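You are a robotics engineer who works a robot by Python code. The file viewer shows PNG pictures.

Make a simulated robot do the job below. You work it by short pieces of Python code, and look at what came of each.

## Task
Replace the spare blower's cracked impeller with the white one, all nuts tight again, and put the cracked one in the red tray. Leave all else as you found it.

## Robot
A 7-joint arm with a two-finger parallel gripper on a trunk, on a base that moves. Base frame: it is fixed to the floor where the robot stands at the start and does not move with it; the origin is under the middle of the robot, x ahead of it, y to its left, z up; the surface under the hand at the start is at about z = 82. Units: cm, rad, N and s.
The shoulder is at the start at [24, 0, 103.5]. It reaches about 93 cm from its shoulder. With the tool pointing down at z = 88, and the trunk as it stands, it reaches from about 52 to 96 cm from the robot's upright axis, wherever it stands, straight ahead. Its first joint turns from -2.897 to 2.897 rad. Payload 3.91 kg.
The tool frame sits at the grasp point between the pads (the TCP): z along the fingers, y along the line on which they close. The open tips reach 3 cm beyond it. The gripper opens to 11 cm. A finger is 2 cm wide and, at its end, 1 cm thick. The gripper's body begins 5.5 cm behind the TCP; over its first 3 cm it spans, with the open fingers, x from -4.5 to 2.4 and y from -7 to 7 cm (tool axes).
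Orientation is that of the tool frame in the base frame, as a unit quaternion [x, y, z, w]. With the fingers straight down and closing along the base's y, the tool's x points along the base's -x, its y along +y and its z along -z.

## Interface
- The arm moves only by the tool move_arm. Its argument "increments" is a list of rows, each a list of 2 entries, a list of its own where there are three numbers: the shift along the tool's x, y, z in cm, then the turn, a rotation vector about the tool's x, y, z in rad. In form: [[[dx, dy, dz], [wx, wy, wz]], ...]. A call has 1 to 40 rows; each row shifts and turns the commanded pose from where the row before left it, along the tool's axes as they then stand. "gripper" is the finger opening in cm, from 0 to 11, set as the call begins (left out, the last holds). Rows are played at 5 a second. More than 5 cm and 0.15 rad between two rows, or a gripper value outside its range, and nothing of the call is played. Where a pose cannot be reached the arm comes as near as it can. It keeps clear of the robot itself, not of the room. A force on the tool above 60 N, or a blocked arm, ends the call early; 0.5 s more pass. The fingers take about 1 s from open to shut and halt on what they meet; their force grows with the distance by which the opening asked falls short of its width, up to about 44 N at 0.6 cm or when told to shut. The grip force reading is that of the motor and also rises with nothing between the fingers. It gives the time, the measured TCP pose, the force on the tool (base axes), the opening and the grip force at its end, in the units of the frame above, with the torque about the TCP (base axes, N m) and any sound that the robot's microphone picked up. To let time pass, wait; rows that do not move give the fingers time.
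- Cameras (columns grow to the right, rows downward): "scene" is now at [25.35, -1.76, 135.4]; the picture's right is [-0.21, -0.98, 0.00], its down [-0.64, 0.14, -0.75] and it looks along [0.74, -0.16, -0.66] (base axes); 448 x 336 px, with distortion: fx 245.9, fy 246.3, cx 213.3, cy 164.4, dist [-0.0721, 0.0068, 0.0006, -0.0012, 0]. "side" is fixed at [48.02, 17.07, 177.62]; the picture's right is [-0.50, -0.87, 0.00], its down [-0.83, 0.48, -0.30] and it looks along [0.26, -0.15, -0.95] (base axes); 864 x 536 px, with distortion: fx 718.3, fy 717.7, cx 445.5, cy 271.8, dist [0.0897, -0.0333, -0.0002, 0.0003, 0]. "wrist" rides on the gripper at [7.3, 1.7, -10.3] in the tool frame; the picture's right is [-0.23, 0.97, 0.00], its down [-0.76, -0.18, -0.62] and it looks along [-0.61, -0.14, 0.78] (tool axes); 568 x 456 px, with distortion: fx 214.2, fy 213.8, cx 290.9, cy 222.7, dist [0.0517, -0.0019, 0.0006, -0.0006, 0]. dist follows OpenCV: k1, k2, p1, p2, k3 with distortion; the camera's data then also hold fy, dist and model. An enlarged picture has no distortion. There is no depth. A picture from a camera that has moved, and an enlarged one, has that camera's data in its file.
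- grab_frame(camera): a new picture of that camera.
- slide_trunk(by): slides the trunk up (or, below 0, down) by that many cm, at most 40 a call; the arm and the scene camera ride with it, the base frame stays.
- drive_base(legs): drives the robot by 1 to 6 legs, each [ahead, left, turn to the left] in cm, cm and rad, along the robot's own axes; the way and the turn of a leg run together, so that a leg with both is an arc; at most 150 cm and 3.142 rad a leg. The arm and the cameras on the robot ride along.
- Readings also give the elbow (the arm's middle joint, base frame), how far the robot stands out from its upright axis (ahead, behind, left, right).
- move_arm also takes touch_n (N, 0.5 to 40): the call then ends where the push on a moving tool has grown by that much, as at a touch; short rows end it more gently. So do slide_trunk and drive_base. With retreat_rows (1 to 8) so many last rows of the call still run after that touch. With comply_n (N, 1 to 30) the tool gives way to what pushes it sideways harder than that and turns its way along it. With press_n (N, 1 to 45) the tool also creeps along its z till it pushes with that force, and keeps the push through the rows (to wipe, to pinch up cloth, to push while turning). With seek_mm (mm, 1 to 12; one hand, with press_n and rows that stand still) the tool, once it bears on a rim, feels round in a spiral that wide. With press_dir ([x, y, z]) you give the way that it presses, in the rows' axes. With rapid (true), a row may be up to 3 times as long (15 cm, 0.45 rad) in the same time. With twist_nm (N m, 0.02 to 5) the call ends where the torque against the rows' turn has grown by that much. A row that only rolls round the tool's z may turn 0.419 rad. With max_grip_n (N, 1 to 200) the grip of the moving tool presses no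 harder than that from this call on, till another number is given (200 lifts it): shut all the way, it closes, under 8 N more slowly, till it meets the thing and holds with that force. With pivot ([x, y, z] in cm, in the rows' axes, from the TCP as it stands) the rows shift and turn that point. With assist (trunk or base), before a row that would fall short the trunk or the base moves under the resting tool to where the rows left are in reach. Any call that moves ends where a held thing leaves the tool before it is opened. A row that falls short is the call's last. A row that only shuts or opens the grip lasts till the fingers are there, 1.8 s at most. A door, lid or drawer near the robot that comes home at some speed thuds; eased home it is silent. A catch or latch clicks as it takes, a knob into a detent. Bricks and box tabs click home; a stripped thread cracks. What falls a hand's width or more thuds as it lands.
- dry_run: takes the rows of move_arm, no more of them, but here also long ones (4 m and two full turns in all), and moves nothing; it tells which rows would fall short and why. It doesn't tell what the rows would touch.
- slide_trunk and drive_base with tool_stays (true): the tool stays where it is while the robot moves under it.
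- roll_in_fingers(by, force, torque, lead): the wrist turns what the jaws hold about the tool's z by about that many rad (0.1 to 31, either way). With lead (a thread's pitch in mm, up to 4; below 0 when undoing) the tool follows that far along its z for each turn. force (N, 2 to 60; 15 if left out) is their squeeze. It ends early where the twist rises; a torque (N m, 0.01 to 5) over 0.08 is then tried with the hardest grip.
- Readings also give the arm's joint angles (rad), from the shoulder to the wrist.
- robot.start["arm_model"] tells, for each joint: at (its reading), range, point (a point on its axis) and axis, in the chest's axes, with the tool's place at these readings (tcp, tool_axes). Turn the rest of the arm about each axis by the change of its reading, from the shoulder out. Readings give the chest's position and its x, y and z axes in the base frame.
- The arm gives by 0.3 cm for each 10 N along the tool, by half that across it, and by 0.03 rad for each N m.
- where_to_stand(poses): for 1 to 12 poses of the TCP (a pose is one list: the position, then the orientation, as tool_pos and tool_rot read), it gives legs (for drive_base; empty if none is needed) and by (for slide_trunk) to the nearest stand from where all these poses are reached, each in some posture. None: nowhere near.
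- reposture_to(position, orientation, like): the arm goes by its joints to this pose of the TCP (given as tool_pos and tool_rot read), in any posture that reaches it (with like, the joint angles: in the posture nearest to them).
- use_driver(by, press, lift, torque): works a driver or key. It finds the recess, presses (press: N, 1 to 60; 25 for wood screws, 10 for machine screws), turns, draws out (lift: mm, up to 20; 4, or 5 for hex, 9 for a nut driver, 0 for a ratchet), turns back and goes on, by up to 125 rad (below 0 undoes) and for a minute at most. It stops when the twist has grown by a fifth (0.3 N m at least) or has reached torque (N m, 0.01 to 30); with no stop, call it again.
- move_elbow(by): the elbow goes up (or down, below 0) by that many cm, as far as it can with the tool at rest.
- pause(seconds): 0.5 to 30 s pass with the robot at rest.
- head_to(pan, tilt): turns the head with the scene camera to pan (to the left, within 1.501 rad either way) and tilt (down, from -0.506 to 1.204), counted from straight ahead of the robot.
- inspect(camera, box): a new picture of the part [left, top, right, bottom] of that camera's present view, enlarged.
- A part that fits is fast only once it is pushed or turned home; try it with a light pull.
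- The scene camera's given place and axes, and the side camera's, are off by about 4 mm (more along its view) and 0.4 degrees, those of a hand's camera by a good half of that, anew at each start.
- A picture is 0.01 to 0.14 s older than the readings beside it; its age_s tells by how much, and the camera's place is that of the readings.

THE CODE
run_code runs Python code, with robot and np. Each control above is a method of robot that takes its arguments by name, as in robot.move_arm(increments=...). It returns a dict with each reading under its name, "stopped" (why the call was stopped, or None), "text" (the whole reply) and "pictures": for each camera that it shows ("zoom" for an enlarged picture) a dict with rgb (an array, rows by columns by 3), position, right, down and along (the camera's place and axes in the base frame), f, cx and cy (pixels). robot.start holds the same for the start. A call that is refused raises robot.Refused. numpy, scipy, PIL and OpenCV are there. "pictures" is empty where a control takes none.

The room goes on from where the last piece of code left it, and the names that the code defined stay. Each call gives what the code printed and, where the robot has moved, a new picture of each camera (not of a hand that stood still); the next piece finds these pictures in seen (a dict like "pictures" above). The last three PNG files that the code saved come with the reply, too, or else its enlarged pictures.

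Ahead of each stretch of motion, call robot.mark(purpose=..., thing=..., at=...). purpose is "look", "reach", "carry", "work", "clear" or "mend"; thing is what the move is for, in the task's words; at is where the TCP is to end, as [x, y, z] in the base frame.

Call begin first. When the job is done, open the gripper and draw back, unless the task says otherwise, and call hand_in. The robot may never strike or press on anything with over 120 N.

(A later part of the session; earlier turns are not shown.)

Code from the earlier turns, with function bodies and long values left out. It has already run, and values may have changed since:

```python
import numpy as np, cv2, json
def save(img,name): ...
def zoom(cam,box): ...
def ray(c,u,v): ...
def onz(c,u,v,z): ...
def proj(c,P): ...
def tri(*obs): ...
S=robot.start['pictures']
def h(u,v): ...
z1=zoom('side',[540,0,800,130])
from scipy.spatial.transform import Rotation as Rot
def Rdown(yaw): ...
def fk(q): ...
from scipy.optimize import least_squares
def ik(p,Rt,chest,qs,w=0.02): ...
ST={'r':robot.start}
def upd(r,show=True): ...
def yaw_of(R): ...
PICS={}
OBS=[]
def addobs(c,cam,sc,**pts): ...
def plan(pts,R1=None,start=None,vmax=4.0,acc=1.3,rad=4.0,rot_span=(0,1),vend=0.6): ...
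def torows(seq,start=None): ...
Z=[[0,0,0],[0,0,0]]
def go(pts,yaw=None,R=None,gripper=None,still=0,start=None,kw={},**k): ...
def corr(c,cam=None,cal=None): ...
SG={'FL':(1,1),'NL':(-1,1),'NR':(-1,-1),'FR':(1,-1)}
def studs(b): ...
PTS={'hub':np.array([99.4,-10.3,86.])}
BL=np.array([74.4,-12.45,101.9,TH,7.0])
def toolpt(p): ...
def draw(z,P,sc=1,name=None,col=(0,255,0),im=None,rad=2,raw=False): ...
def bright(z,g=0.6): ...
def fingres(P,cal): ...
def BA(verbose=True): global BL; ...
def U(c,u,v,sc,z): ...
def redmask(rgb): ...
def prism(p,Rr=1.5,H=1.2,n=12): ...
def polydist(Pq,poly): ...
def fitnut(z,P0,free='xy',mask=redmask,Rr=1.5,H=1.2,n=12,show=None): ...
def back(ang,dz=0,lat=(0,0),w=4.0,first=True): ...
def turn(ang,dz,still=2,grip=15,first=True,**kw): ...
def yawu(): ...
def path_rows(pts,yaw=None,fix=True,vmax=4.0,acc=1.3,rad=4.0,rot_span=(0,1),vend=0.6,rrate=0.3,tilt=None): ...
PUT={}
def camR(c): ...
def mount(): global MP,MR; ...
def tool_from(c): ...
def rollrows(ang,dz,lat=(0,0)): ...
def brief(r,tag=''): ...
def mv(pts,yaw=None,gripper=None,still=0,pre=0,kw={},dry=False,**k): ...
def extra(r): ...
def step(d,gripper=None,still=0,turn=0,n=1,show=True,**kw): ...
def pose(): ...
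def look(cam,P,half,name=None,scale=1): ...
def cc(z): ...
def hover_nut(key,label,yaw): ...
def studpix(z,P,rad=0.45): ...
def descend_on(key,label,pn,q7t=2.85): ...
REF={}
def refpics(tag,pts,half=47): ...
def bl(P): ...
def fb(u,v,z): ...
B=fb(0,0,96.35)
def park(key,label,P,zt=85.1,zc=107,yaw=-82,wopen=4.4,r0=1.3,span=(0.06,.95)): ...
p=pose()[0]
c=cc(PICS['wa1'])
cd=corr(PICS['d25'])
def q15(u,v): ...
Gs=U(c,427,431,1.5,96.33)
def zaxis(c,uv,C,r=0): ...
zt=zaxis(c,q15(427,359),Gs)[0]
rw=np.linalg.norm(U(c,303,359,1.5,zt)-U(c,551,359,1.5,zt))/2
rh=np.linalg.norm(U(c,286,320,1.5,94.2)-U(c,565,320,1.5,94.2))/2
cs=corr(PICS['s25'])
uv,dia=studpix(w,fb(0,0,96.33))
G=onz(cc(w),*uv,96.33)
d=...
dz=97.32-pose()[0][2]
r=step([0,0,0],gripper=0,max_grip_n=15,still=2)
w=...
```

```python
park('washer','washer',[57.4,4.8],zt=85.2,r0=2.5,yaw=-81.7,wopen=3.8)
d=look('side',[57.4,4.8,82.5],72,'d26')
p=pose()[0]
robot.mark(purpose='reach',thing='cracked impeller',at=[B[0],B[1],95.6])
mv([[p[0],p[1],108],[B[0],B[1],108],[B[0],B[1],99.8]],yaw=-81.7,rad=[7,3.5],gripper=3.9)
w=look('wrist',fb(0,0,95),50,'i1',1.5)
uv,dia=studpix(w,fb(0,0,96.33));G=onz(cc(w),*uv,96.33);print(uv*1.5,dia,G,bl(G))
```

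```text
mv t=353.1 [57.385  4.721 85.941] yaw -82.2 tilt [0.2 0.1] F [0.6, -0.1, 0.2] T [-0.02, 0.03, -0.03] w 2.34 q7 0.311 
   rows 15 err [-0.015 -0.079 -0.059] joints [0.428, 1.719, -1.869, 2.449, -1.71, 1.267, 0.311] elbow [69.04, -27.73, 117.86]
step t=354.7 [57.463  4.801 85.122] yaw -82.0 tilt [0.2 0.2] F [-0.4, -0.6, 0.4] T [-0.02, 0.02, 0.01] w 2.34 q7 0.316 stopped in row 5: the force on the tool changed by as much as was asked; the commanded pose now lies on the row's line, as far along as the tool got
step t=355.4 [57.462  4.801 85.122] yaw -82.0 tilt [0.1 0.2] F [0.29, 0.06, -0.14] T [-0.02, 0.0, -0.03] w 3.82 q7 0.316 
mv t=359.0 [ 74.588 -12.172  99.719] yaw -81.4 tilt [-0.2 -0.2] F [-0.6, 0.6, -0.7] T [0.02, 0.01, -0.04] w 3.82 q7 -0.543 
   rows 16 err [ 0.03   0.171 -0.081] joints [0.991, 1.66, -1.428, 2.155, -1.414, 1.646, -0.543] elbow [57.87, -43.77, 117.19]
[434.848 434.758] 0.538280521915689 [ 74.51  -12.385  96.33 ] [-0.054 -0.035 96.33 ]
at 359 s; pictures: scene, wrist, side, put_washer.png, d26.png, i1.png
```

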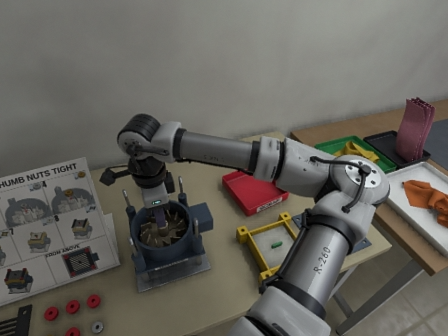

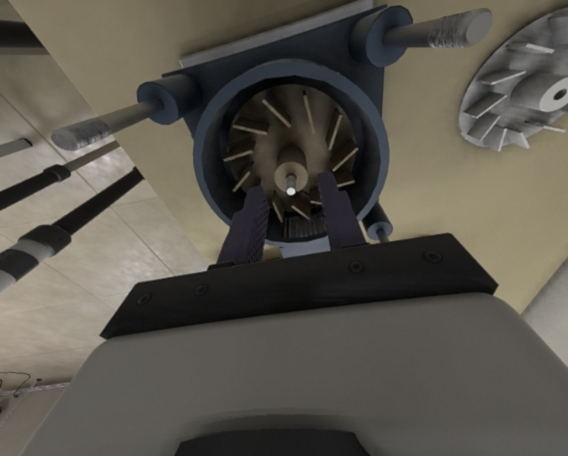

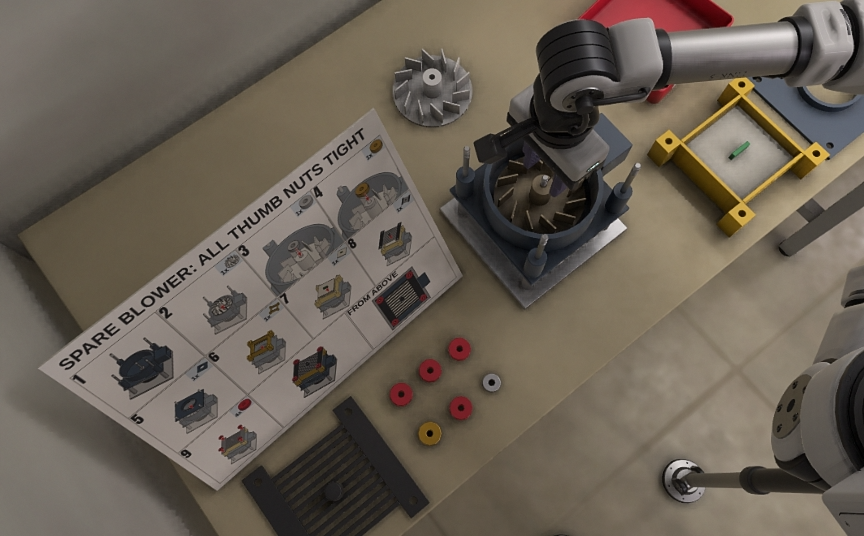

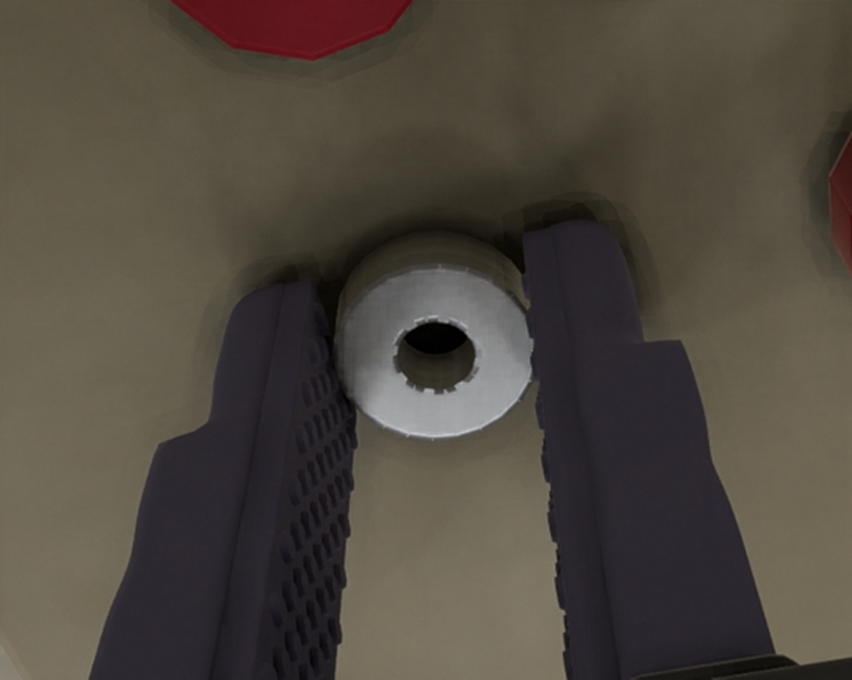

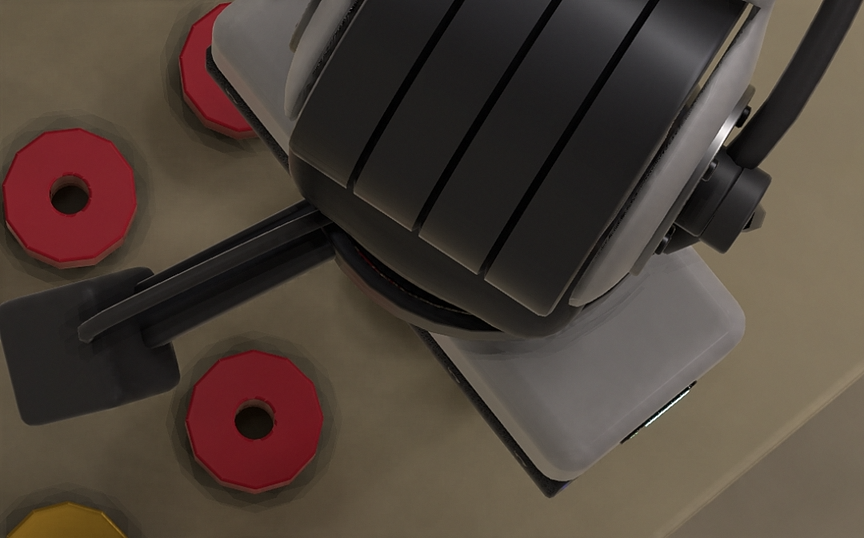

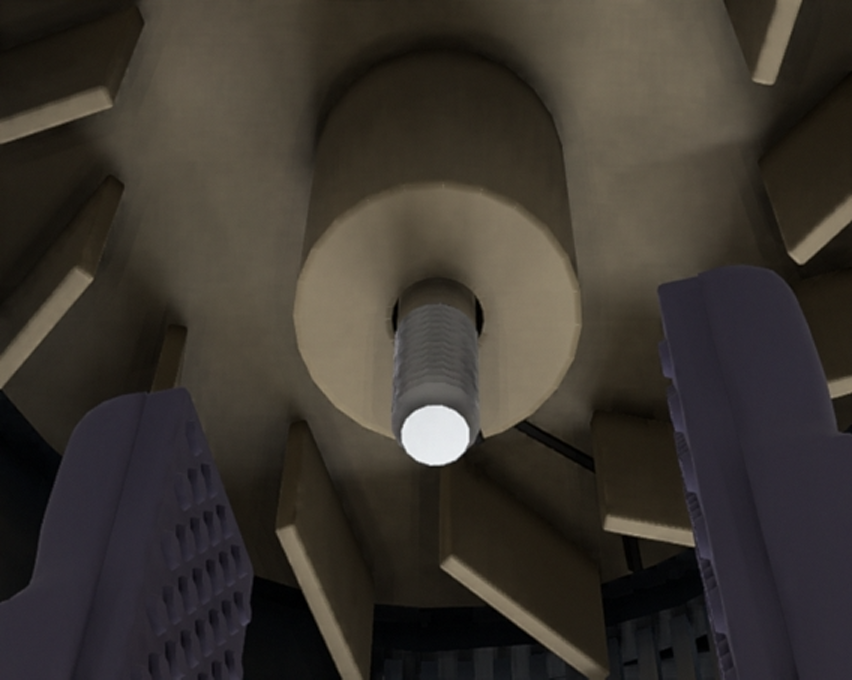

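```python
OBS.append((PICS['i1'],'wrist','shaft',*uv))
mv([[G[0],G[1],98.0],[G[0],G[1],95.6]],yaw=-81.7,vmax=1.2,rad=.4)
w=look('wrist',fb(0,0,95),55,'i2',1.5)
uv,dia=studpix(w,fb(0,0,96.33));G=onz(cc(w),*uv,96.33);d=(G-pose()[0])[:2];print(uv*1.5,dia,d)
if not(.45<dia<.75): d=(B-pose()[0])[:2]
step([d[0],d[1],0],gripper=3.3)
r=step([0,0,0],gripper=0,max_grip_n=25,still=2)
w=look('wrist',fb(0,0,95),55,'i3',1.5)
REF['imp']=(pose(),yawu())
TR=np.array([91.7,-43.9])
robot.mark(purpose='carry',thing='cracked impeller',at=[TR[0],TR[1],87.7])
if np.linalg.norm(r['mean force'])<8:
    r=step([0,0,6.8],n=9,touch_n=8,still=2)
w=look('wrist',toolpt([0,0,3]),130,'i4',1.5)
ct=corr(S['side'],'side');z1c=corr(z1,'side')
d=look('side',[91,-43,84],130,'d27')
```

```text
mv t=360.3 [ 74.538 -12.456  95.627] yaw -82.0 tilt [0.3 0.2] F [0.1, 0.3, 0.4] T [0.03, -0.01, -0.03] w 3.82 q7 -0.534 
   rows 4 err [ 0.029 -0.071  0.027] joints [1.007, 1.613, -1.515, 2.182, -1.51, 1.588, -0.534] elbow [57.31, -44.44, 115.16]
[422.772 456.601] 0.3405559563026346 [-0.046  0.179]
step t=360.9 [ 74.541 -12.443  95.684] yaw -82.1 tilt [0.3 0.1] F [0.6, -0.5, 0.6] T [-0.01, 0.0, 0.02] w 3.57 q7 -0.532 
step t=362.3 [ 74.514 -12.453  95.68 ] yaw -82.1 tilt [0.2 0.1] F [-0.36, -0.27, 0.11] T [-0.01, -0.02, 0.02] w 2.73 q7 -0.534 
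step t=365.6 [ 74.559 -12.364 102.553] yaw -82.1 tilt [0.4 0.1] F [-0.15, -0.22, -1.16] T [0.0, 0.03, -0.01] w 2.73 q7 -0.541
at 366 s; pictures: scene, wrist, side, i3.png, i4.png, d27.png
```

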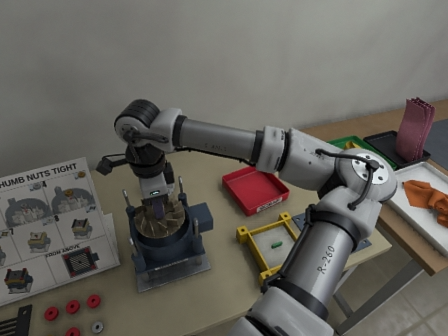

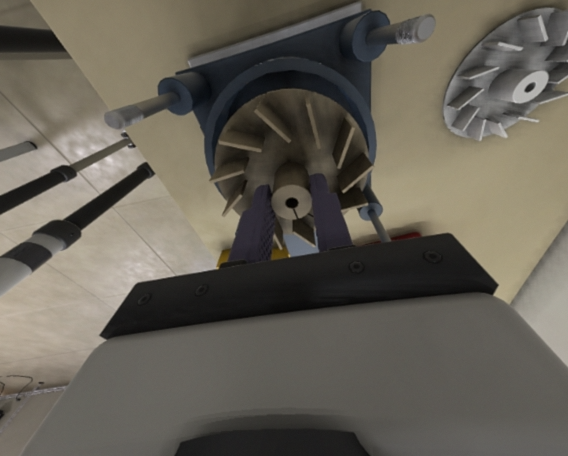

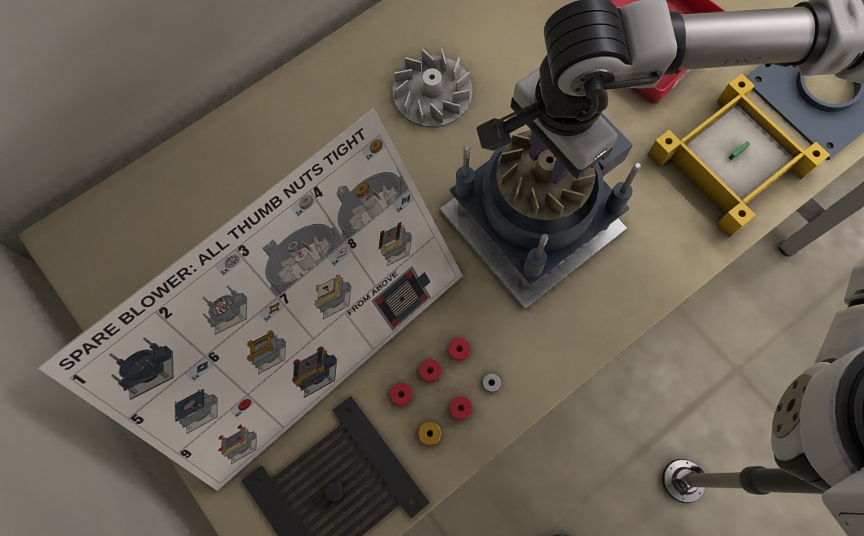

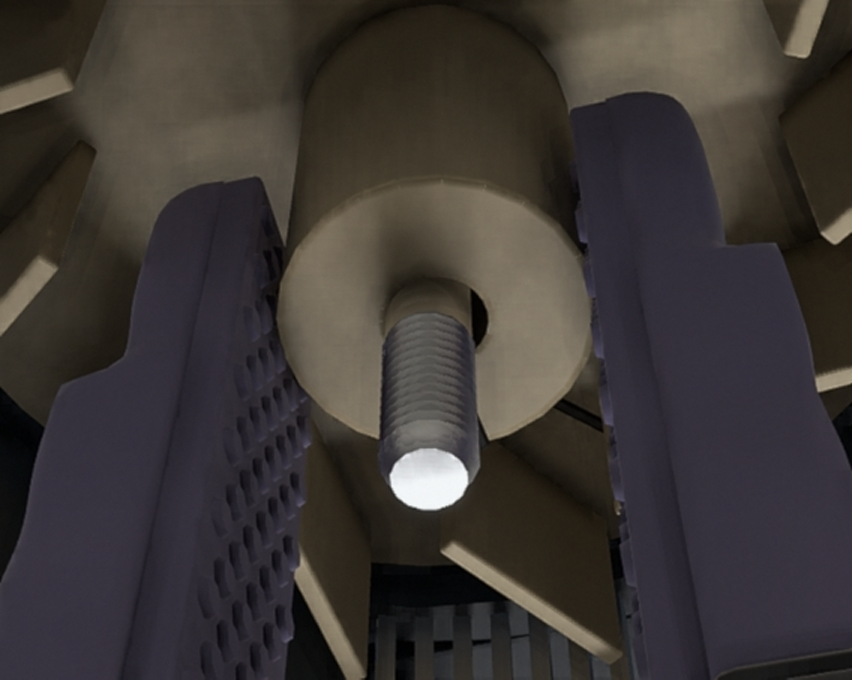

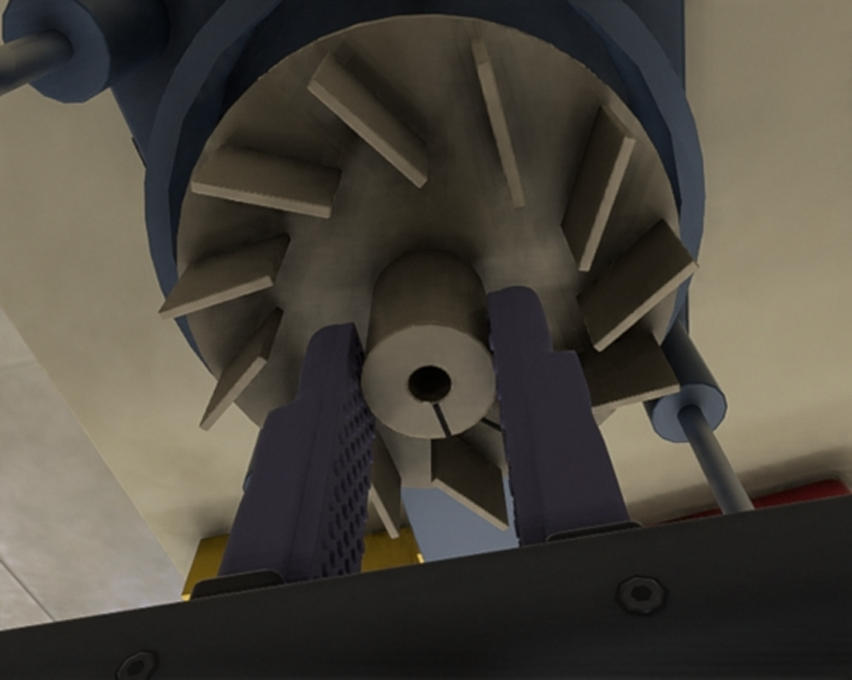

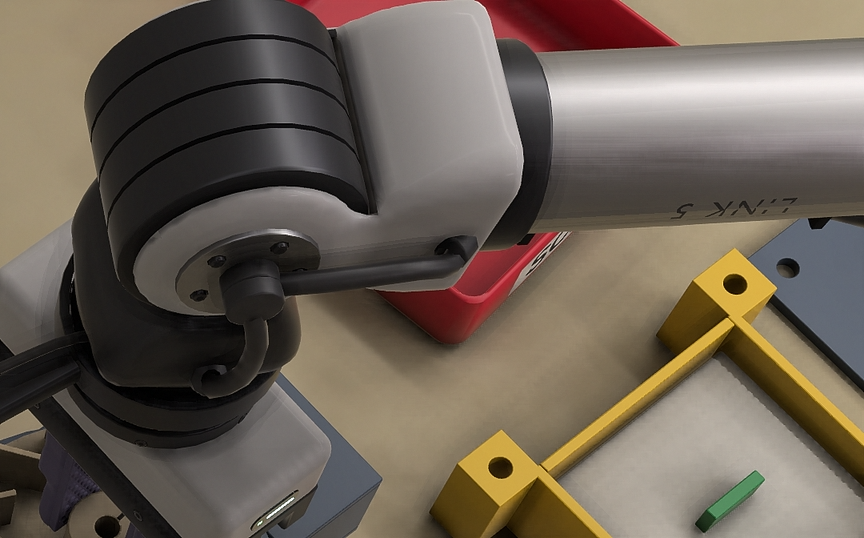

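```python
cs=corr(seen['scene'],'scene');cd=corr(S['side'],'side')
cor=[onz(cs,*p,85.2) for p in ((222,177),(262,163),(290,192),(248,208))];print(cor,np.mean(cor,0))
print(tri((cs,222,177),(cd,572,27)),tri((cs,290,192),(cd,733,22)),tri((cs,248,208),(cd,658,93)))
TR=np.mean(cor,0)[:2]
p=pose()[0]
path=[[p[0],p[1],109.5],[TR[0],TR[1],108.5],[TR[0],TR[1],88.8]]
mv(path,dry=True)
if np.linalg.norm(TR-[91.7,-43.9])<1:
    mv(path,rad=[2,8],vmax=3.6,acc=1.1)
    r=step([0,0,-2.0],n=8,touch_n=3)
    w=look('wrist',toolpt([0,0,3]),200,'i5',1.5)
    d=look('side',fb(0,0,93),72,'d28')
```

```text
[array([ 97.075, -33.124,  85.2  ]), array([101.431, -49.615,  85.2  ]), array([ 85.489, -53.662,  85.2  ]), array([ 81.936, -37.878,  85.2  ])] [ 91.483 -43.57   85.2  ]
(array([ 97.247, -33.089,  84.9  ]), [0.13, 0.13]) (array([ 85.61 , -53.728,  85.01 ]), [0.04, 0.04]) (array([ 81.317, -37.457,  85.693]), [0.28, 0.28])
18 every row is in reach
mv t=369.9 [ 91.519 -43.464  88.714] yaw -82.0 tilt [-0.2  0.2] F [0.1, 0.1, -1.6] T [0.0, -0.02, 0.0] w 2.72 q7 -1.555 
   rows 19 err [ 0.037  0.106 -0.086] joints [1.065, 1.536, -1.637, 1.218, -1.576, 1.499, -1.555] elbow [55.72, -45.76, 111.78]
step t=371.6 [ 91.566 -43.494  87.908] yaw -82.0 tilt [-0.2  0.1] F [-0.2, -0.8, 0.8] T [0.01, -0.11, 0.0] w 2.72 q7 -1.555 stopped in row 6: the force on the tool changed by as much as was asked; the commanded pose now lies on the row's line, as far along as the tool got
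at 372 s; pictures: scene, wrist, side, i5.png, d28.png
```

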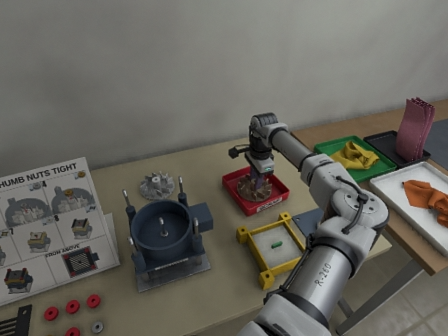

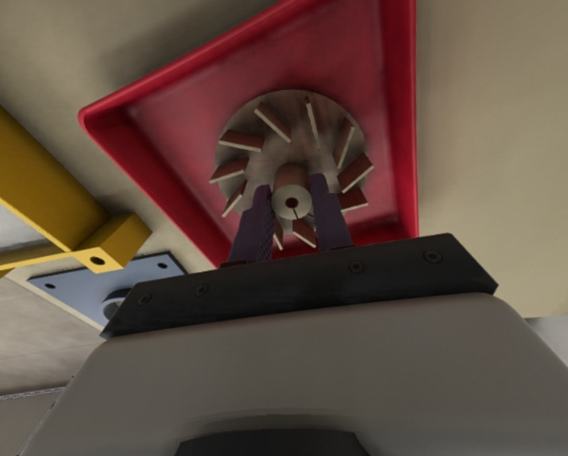

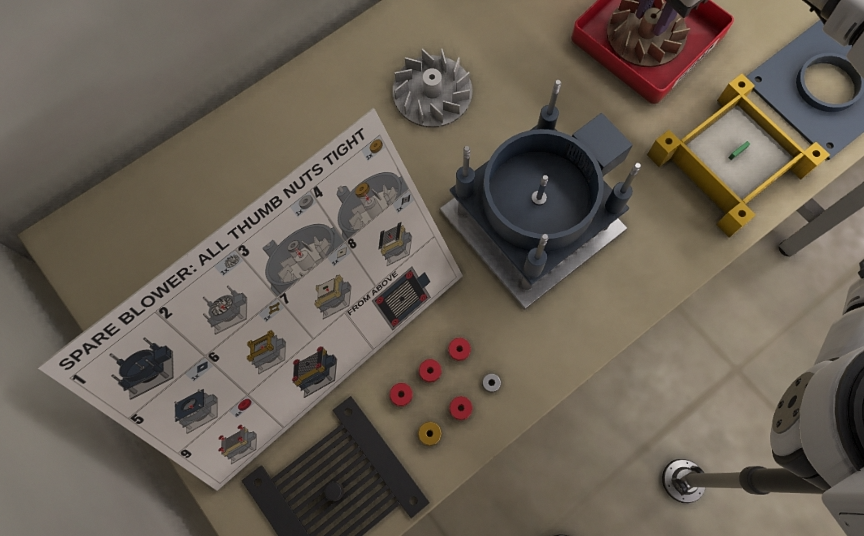

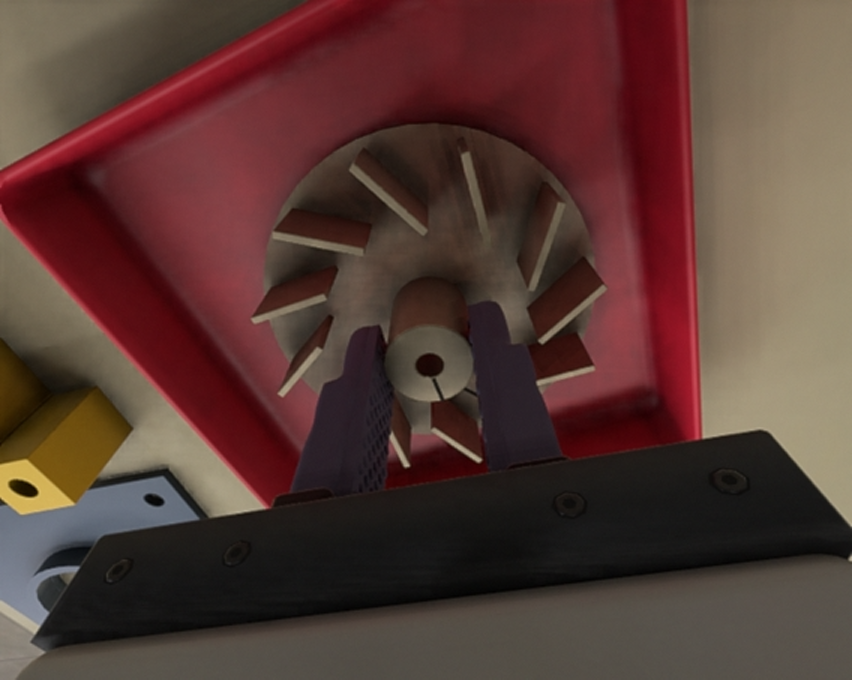

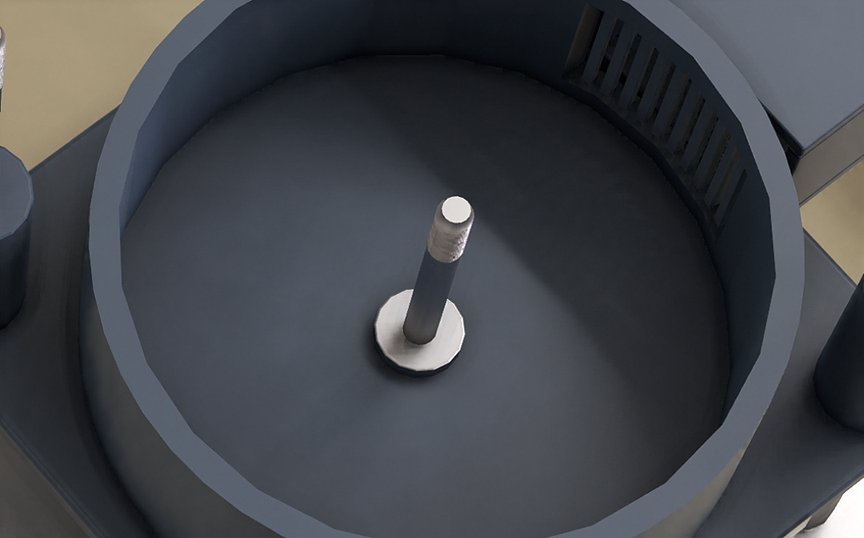

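```python
BA(0);print(PTS['hub'],BL)
ch=np.array(ST['r']['chest position']);qn=np.array(ST['r']['joint angles'])
def clear_(q):
    pts=fk(q)[2]+ch;a,b=pts[3],pts[5];out=[]
    for k in SG:
        t=np.clip((PTS[k]-a)@(b-a)/((b-a)@(b-a)),0,1);out.append(round(float(np.linalg.norm(a+t*(b-a)-PTS[k])),1))
    return a.round(1),b.round(1),out
print(clear_(qn))
for P in ([99.85,-10.3,87.45],[99.85,-10.3,92],[97,-22,94],[99.85,-10.3,108]):
    q,e=ik(np.array(P),Rdown(np.radians(-82)),ch,qn);print(P,q.round(2),round(e,2),clear_(q))
print(ST['r']['trunk travel left (down, up)'])
```

```text
[ 99.916 -10.348  85.704] [ 74.557 -12.34  101.894   0.145   7.002]
(array([ 55.6, -45.7, 111.5]), array([ 91.6, -43.6, 108.3]), [40.4, 39.5, 26.0, 26.8])
[99.85, -10.3, 87.45] [ 0.46  1.51 -1.63  1.09 -1.59  1.49 -1.08] 0.0 (array([ 68.9, -28.7, 111. ]), array([ 99.8, -10.3, 108. ]), [16.6, 22.0, 11.5, 7.9])
[99.85, -10.3, 92] [ 0.47  1.58 -1.61  1.11 -1.55  1.54 -1.07] 0.0 (array([ 68.9, -29. , 113.5]), array([ 99.8, -10.3, 112.5]), [18.6, 23.4, 13.7, 11.3])
[97, -22, 94] [ 0.73  1.61 -1.59  1.27 -1.53  1.56 -1.17] 0.0 (array([ 64.2, -37.3, 114.7]), array([ 97. , -22. , 114.5]), [26.2, 29.8, 18.6, 15.8])
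[99.85, -10.3, 108] [ 0.42  1.8  -1.52  0.99 -1.41  1.74 -1.12] 0.0 (array([ 68.5, -27.1, 121.8]), array([ 99.8, -10.3, 128.5]), [27.5, 28.4, 21.0, 22.6])
[-64.9, 3.4]
at 372 s; pictures: none, as the robot has not moved
```

```python
robot.mark(purpose='clear',thing='cracked impeller',at=[TR[0],TR[1],93])
step([0,0,0],gripper=3.9)
H=np.array([99.85,-10.3,85.95]);p=pose()[0]
robot.mark(purpose='reach',thing='white impeller',at=[H[0],H[1],87.5])
path=[[p[0],p[1],95],[H[0],H[1],95],[H[0],H[1],91.5]]
mv(path,yaw=-81.7,rad=[4,3])
print(clear_(np.array(ST['r']['joint angles'])))
w=look('wrist',H,55,'h1',1.5)
```

```text
step t=372.3 [ 91.563 -43.483  87.902] yaw -82.0 tilt [-0.2  0.1] F [-0.06, 0.16, -0.19] T [-0.03, 0.02, -0.02] w 3.94 q7 -1.555 
mv t=375.5 [ 99.772 -10.341  91.2  ] yaw -81.5 tilt [ 0.1 -0.1] F [0.1, -0.7, -0.2] T [0.01, 0.02, -0.03] w 3.94 q7 -1.077 
   rows 14 err [-0.078 -0.041 -0.3  ] joints [0.469, 1.58, -1.635, 1.114, -1.536, 1.517, -1.077] elbow [68.69, -29.09, 113.47]
(array([ 68.8, -29. , 113.5]), array([ 99.7, -10.3, 111.7]), [18.3, 23.3, 13.7, 10.9])
at 376 s; pictures: scene, wrist, side, h1.png
```

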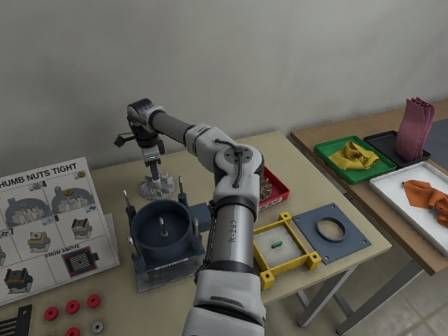

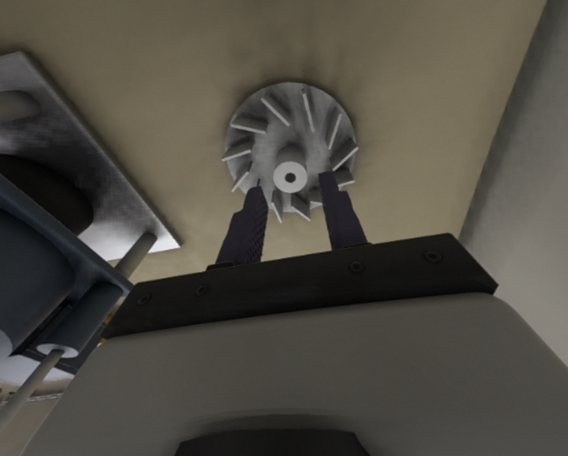

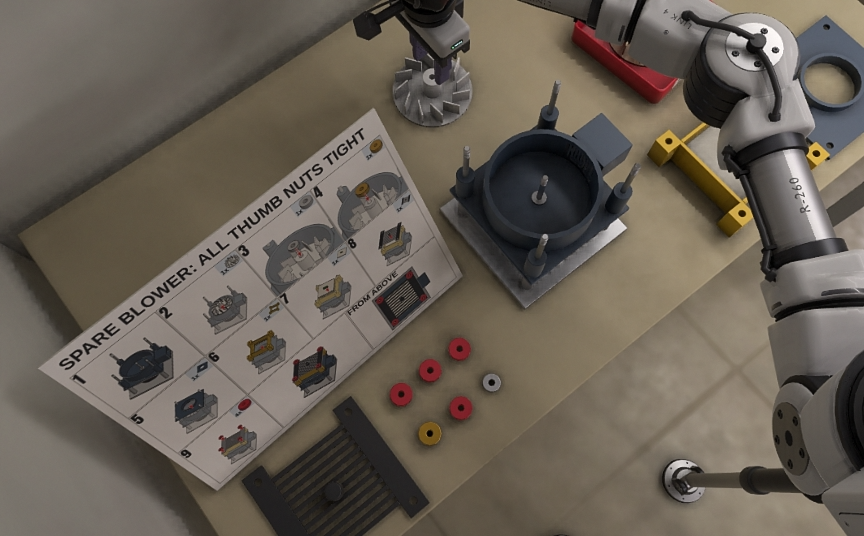

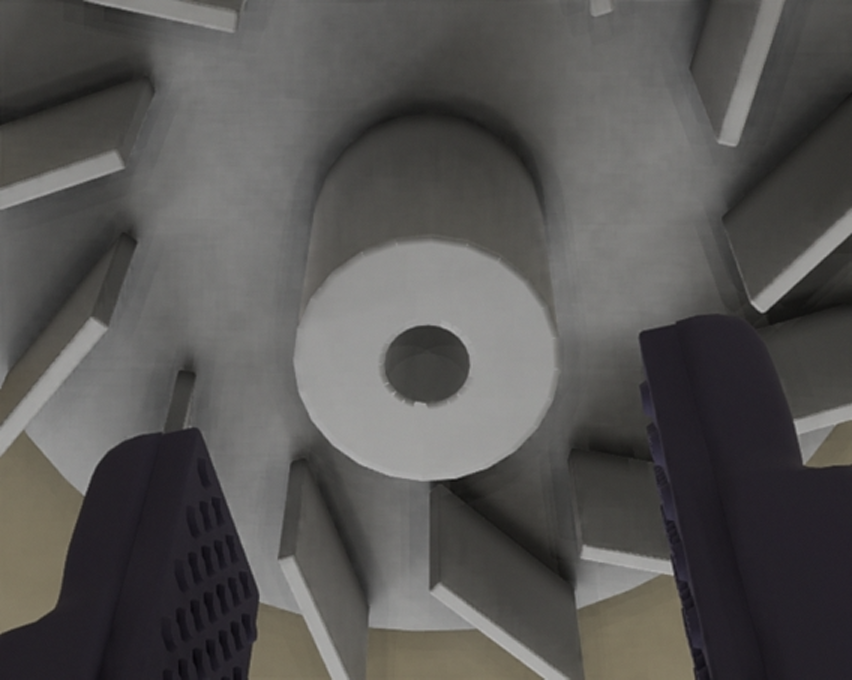

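```python
addobs(PICS['h1'],'wrist',1.5,hub=(427,364))
G=U(cc(PICS['h1']),427,364,1.5,85.95);print(G)
mv([[G[0],G[1],89.8],[G[0],G[1],87.52]],yaw=-81.7,vmax=1.2,rad=.4)
print(clear_(np.array(ST['r']['joint angles'])))
w=look('wrist',toolpt([0,0,1.55]),55,'h2',1.5)
def holepix(z,P,tol=22):
    c=corr(z);u=proj(c,P)[0];g=cv2.GaussianBlur(z['rgb'].astype(np.float32).mean(2),(3,3),0)
    s=c['f']/np.linalg.norm(P-c['position']);R_=int(.8*s);x0,y0=int(u[0]),int(u[1])
    yy,xx=np.mgrid[:g.shape[0],:g.shape[1]];rr=np.hypot(xx-x0,yy-y0)
    ring=np.median(g[(rr>.8*s)&(rr<1.0*s)]);m=((g<ring*.8)&(rr<R_)).astype(np.uint8)
    cs=max(cv2.findContours(m,cv2.RETR_EXTERNAL,cv2.CHAIN_APPROX_NONE)[0],key=cv2.contourArea)
    e=cv2.fitEllipse(cv2.convexHull(cs));return np.array(e[0]),np.array(e[1])/s
uv,ax=holepix(w,np.r_[G[:2],85.95]);G2=onz(cc(w),*uv,85.95);d=(G2-pose()[0])[:2];print(uv*1.5,ax,d,pose()[0])
```

```text
[ 99.71  -10.358  85.95 ]
mv t=376.7 [ 99.561 -10.271  87.6  ] yaw -81.6 tilt [ 0.1 -0.1] F [-0.2, 0.1, -0.2] T [0.02, 0.02, -0.01] w 3.94 q7 -1.073 
   rows 4 err [-0.15   0.087  0.08 ] joints [0.469, 1.534, -1.665, 1.114, -1.564, 1.47, -1.073] elbow [68.92, -28.96, 111.67]
(array([ 68.8, -29. , 111.7]), array([ 99.5, -10.3, 108.1]), [16.7, 22.2, 12.0, 8.3])
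[447.858 355.704] [0.787 0.938] [ 0.113 -0.062] [ 99.561 -10.271  87.6  ]
at 377 s; pictures: scene, wrist, side, h2.png
```

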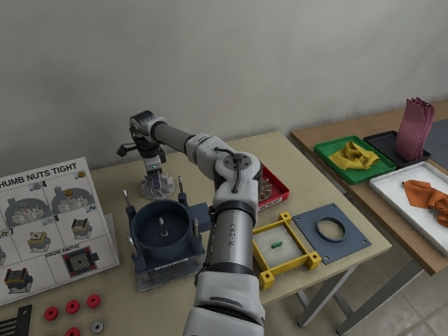

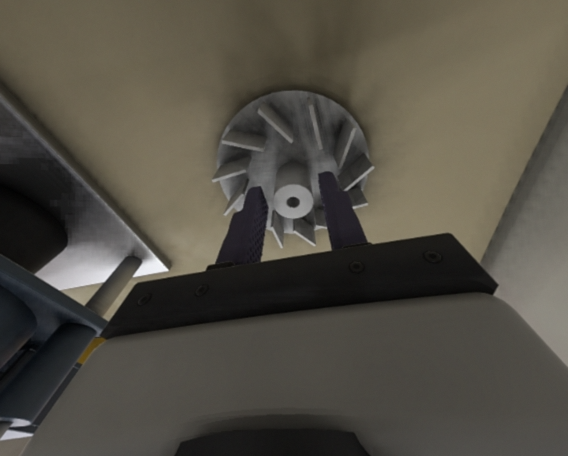

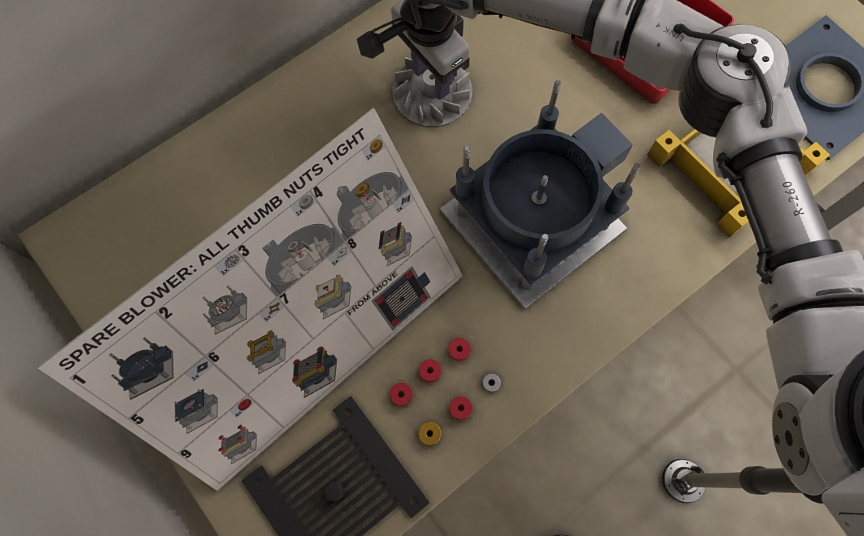

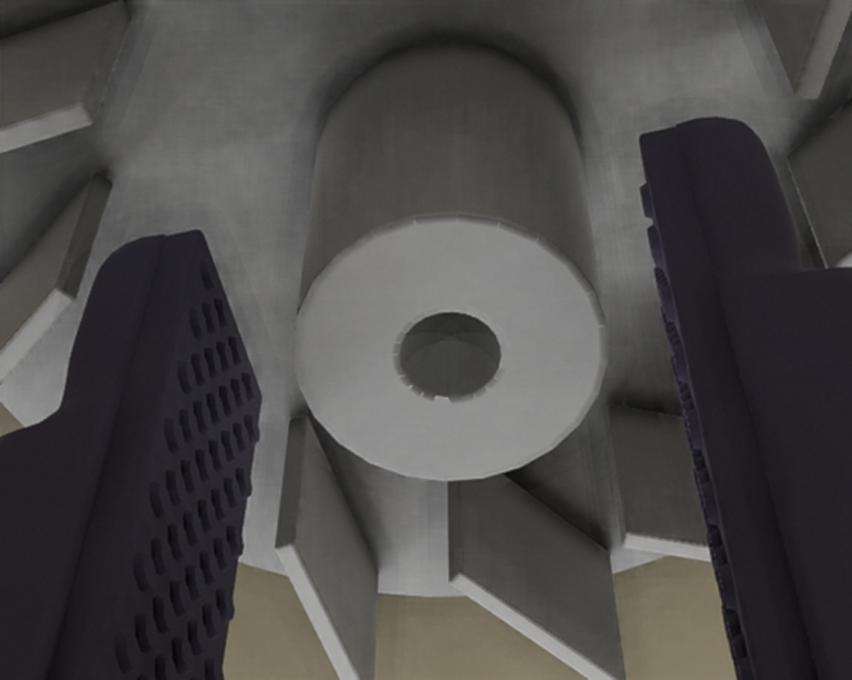

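```python
step([d[0],d[1],0],gripper=3.3)
r=step([0,0,0],gripper=0,max_grip_n=25)
robot.mark(purpose='carry',thing='white impeller',at=[B[0],B[1],95.65])
p=pose()[0];B=fb(0,0,96.33)
path=[[p[0],p[1],109.8],[B[0],B[1],109.5],[B[0],B[1],102.7]]
mv(path,dry=True)
mv(path,yaw=-81.7,rad=[5,2],vmax=3.5,acc=1.1)
w=look('wrist',toolpt([0,0,1.6]),55,'h3',1.5)
a=look('wrist',PTS['NL'],47,'h3_NL',1.5);b=look('wrist',PTS['FL'],47,'h3_FL',1.5)
d=look('side',fb(0,0,100),72,'d29')
draw(bright(a),[PTS['NL']],1.5,'h3_NL');draw(bright(b),[PTS['FL']],1.5,'h3_FL');draw(bright(w),[toolpt([0,0,1.65])],1.5,'h3')
import os
for n in ('h3','h3_NL','h3_FL'):os.utime(n+'.png')
```

```text
step t=377.4 [ 99.774 -10.415  87.549] yaw -81.6 tilt [ 0.2 -0.1] F [0.4, -0.2, -0.2] T [-0.01, 0.0, 0.02] w 3.43 q7 -1.079 
step t=378.3 [ 99.773 -10.421  87.55 ] yaw -81.6 tilt [ 0.1 -0.1] F [0.24, -0.18, 0.04] T [0.09, -0.04, -0.02] w 2.77 q7 -1.08 
16 every row is in reach
mv t=382.3 [ 74.638 -12.269 102.824] yaw -81.5 tilt [-0.4  0. ] F [0.3, 0.5, -0.9] T [-0.02, -0.01, 0.0] w 2.76 q7 -0.56 
   rows 18 err [0.081 0.07  0.124] joints [0.998, 1.738, -1.384, 2.131, -1.323, 1.639, -0.56] elbow [57.04, -44.01, 120.1]
at 382 s; pictures: scene, wrist, side, h3.png, h3_FL.png, h3_NL.png
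```

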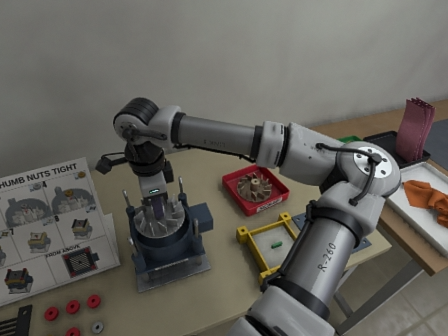

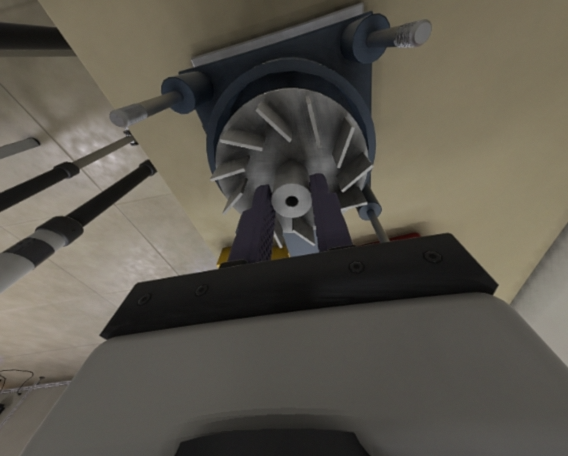

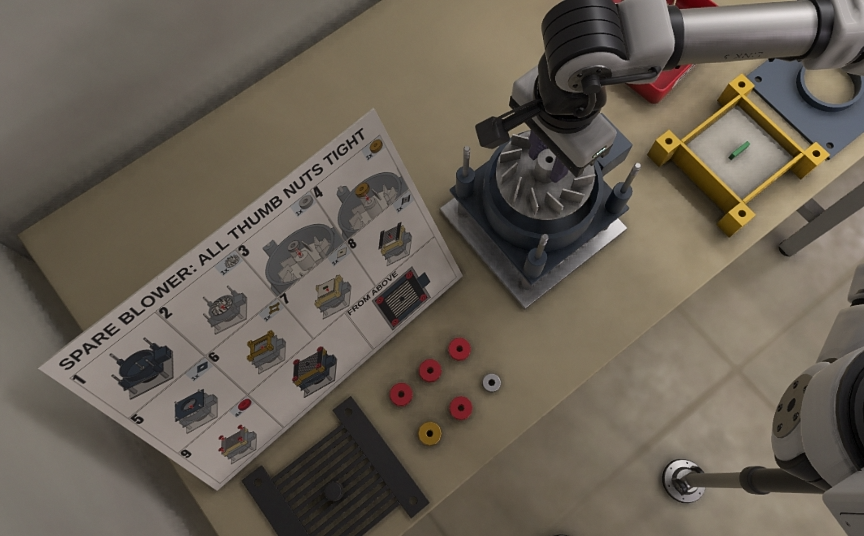

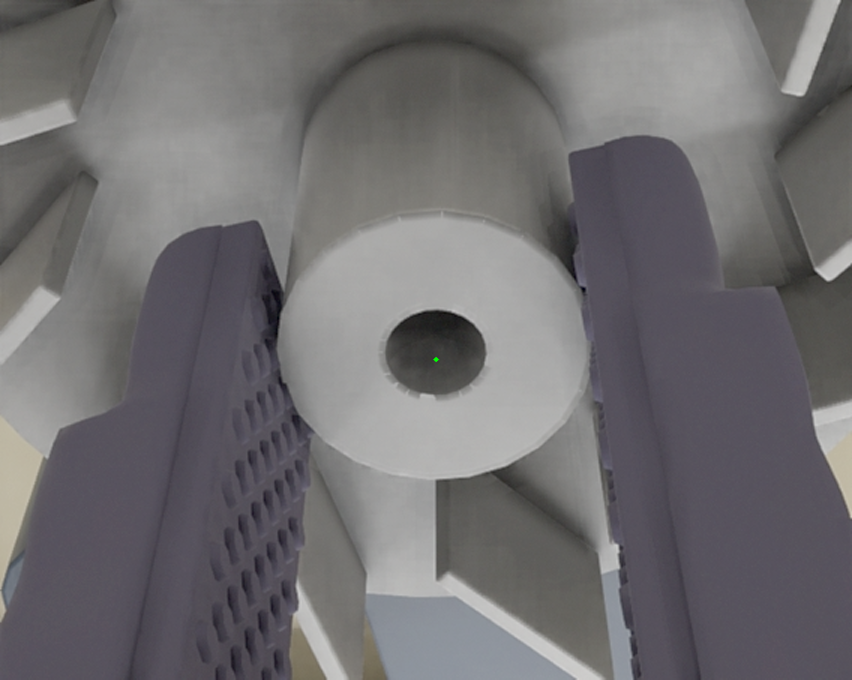

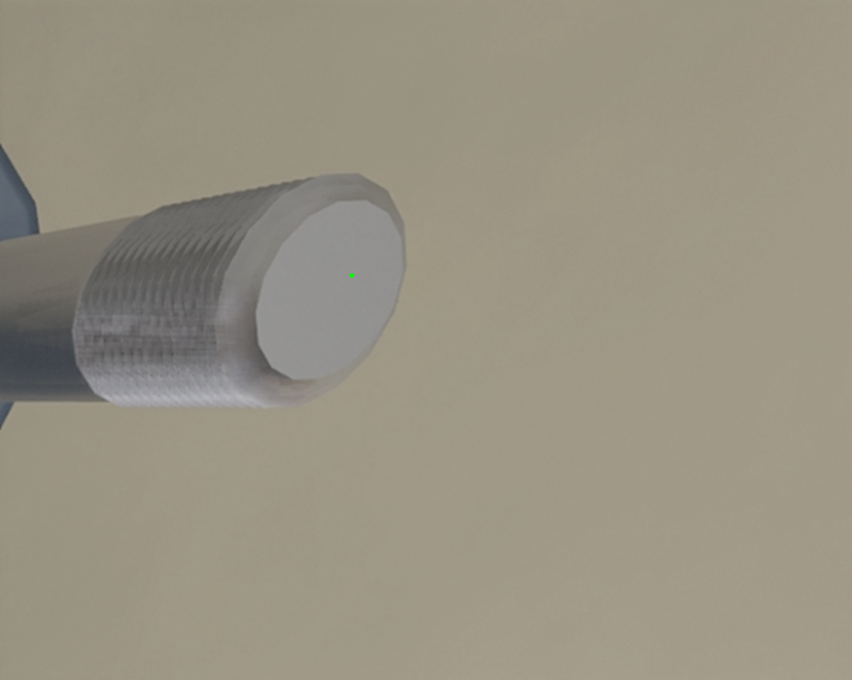

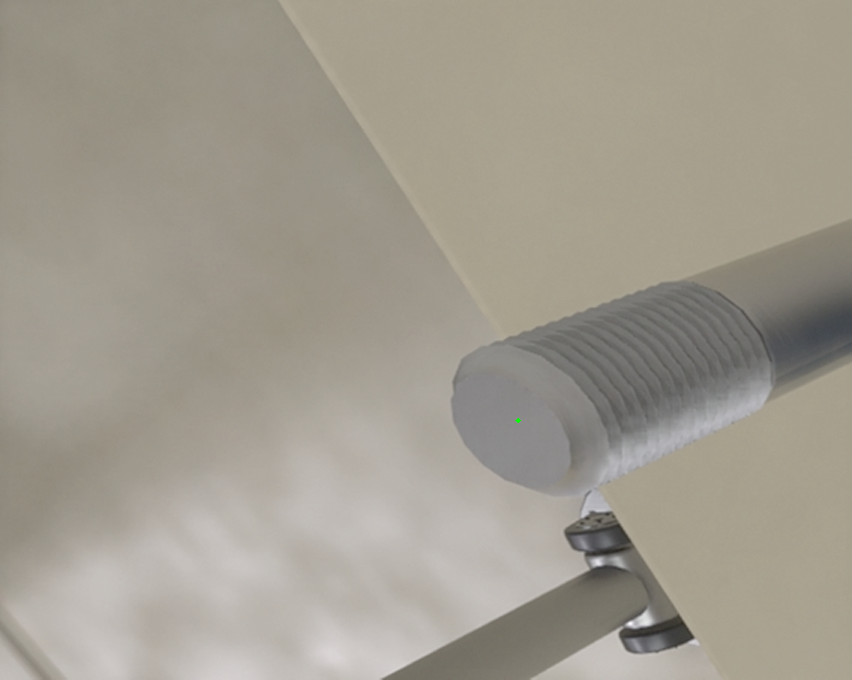

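```python
def locate(obs,yaw_sig=0.002):
    """obs: list of (pic,(u,v) at scale 1.5,P). true tool pose from known points"""
    z0=obs[0][0];p0,R0=z0['tp'],z0['tR']
    def f(x):
        out=[];dR=Rot.from_rotvec(x[3:6])
        for z,uv,P in obs:
            c=corr(z);c['position']=p0+x[:3]+dR.apply(c['position']-p0)
            for k in ('right','down','along'):c[k]=dR.apply(c[k])
            dist=np.linalg.norm(P-c['position']);e=(proj(c,P)[0]-q15(*uv))/c['f']*dist;out+=list(e/.02)
        return np.r_[out,x[:3]/.2,x[3:5]/.002,x[5]/yaw_sig]
    s=least_squares(f,np.zeros(6));print('   locate: shift',s.x[:3],'rot',np.degrees(s.x[3:]),'res',s.fun[:-6]*.02)
    return p0+s.x[:3],Rot.from_rotvec(s.x[3:6])*R0
def intool(z,uv,tz):
    """tool-frame point on the plane tool z = tz seen at uv (scale 1.5)"""
    o,d=ray(corr(z),*q15(*uv));Ri=z['tR'].inv();o=Ri.apply(o-z['tp']);d=Ri.apply(d);return o+d*(tz-o[2])/d[2]
pt,Rt=locate([(PICS['h3_FL'],(330,290),PTS['FL']),(PICS['h3_NL'],(511,428),PTS['NL'])])
hole=intool(PICS['h3'],(436,352),1.6);print('tool',pt,'hole in tool',hole,'old one',intool(PICS['i3'],(435,317),1.56),'old shaft',intool(PICS['i3'],(429,479),95.68-96.33))
bot=pt+Rt.apply(hole+[0,0,4]);print('bore bottom',bot,'shaft',PTS['shaft'],B)
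cd=corr(PICS['d29']);draw(bright(PICS['d29']),[pt+Rt.apply(hole)],1,'d29b')
```

```text
locate: shift [0.072 0.041 0.014] rot [ 0.001 -0.001  0.016] res [ 0.    -0.001  0.     0.001]
tool [ 74.669 -12.187 102.833] hole in tool [0.05  0.062 1.6  ] old one [-0.008  0.025  1.56 ] old shaft [-0.049 -0.035 -0.65 ]
bore bottom [ 74.68  -12.124  97.233] shaft [ 74.545 -12.301  96.368] [ 74.557 -12.34   96.33 ]
at 382 s; pictures: d29b.png
```

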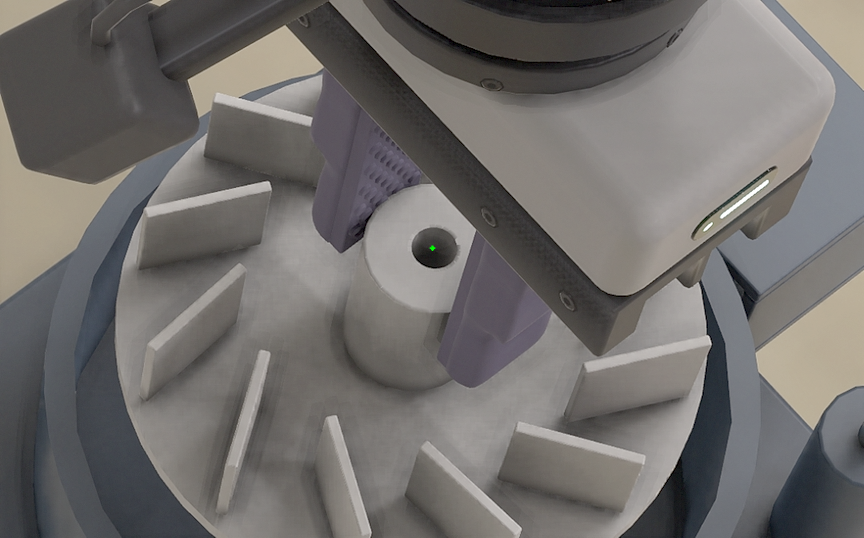

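```python
def insert(pt,Rt,feat,target,Rgoal,drop0,depth,touch=5,steps=None,still=0,**kw):
    """pt,Rt true pose; bring tool-frame point feat over target xy with orientation Rgoal, then go straight down"""
    f0=pt+Rt.apply(feat);goal=np.r_[target[:2],f0[2]-drop0]-Rgoal.apply(feat)
    seq=[(goal,Rgoal)];done=drop0
    while done<depth-1e-6:
        s_=min(.25 if done<drop0+1.2 or depth-done<1.0 else .5,depth-done);done+=s_
        seq.append((goal-[0,0,done-drop0],Rgoal))
    rows=torows(seq,(pt,Rt));rows=rows[:1]+[Z]+rows[1:]+[Z]*still
    r=brief(robot.move_arm(increments=rows,touch_n=touch,**kw),'insert');extra(r);print('   of',len(rows),'rows');return r
Rg=Rot.from_rotvec([0,-np.radians(.1),0])*Rdown(np.radians(-81.6))
print(np.degrees(Rg.apply([0,0,1])))
robot.mark(purpose='work',thing='white impeller: slide it onto the shaft',at=[B[0],B[1],95.65])
r=insert(pt,Rt,hole+[0,0,4],(B+PTS['shaft'])/2,Rg,0.2,7.6,touch=5)
w=look('wrist',toolpt([0,0,1.0]),55,'h4',1.5)
d=look('side',fb(0,0,94),72,'d30')
```

```text
[  0.1    -0.    -57.296]
insert t=387.0 [ 74.51  -12.367  95.897] yaw -82.1 tilt [ 0. -0.] F [0.3, -0.3, 0.3] T [-0.02, 0.0, 0.02] w 2.76 q7 -0.534 stopped in row 21: the force on the tool changed by as much as was asked; the commanded pose now lies on the row's line, as far along as the tool got
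   of 21 rows
at 387 s; pictures: scene, wrist, side, h4.png, d30.png
```

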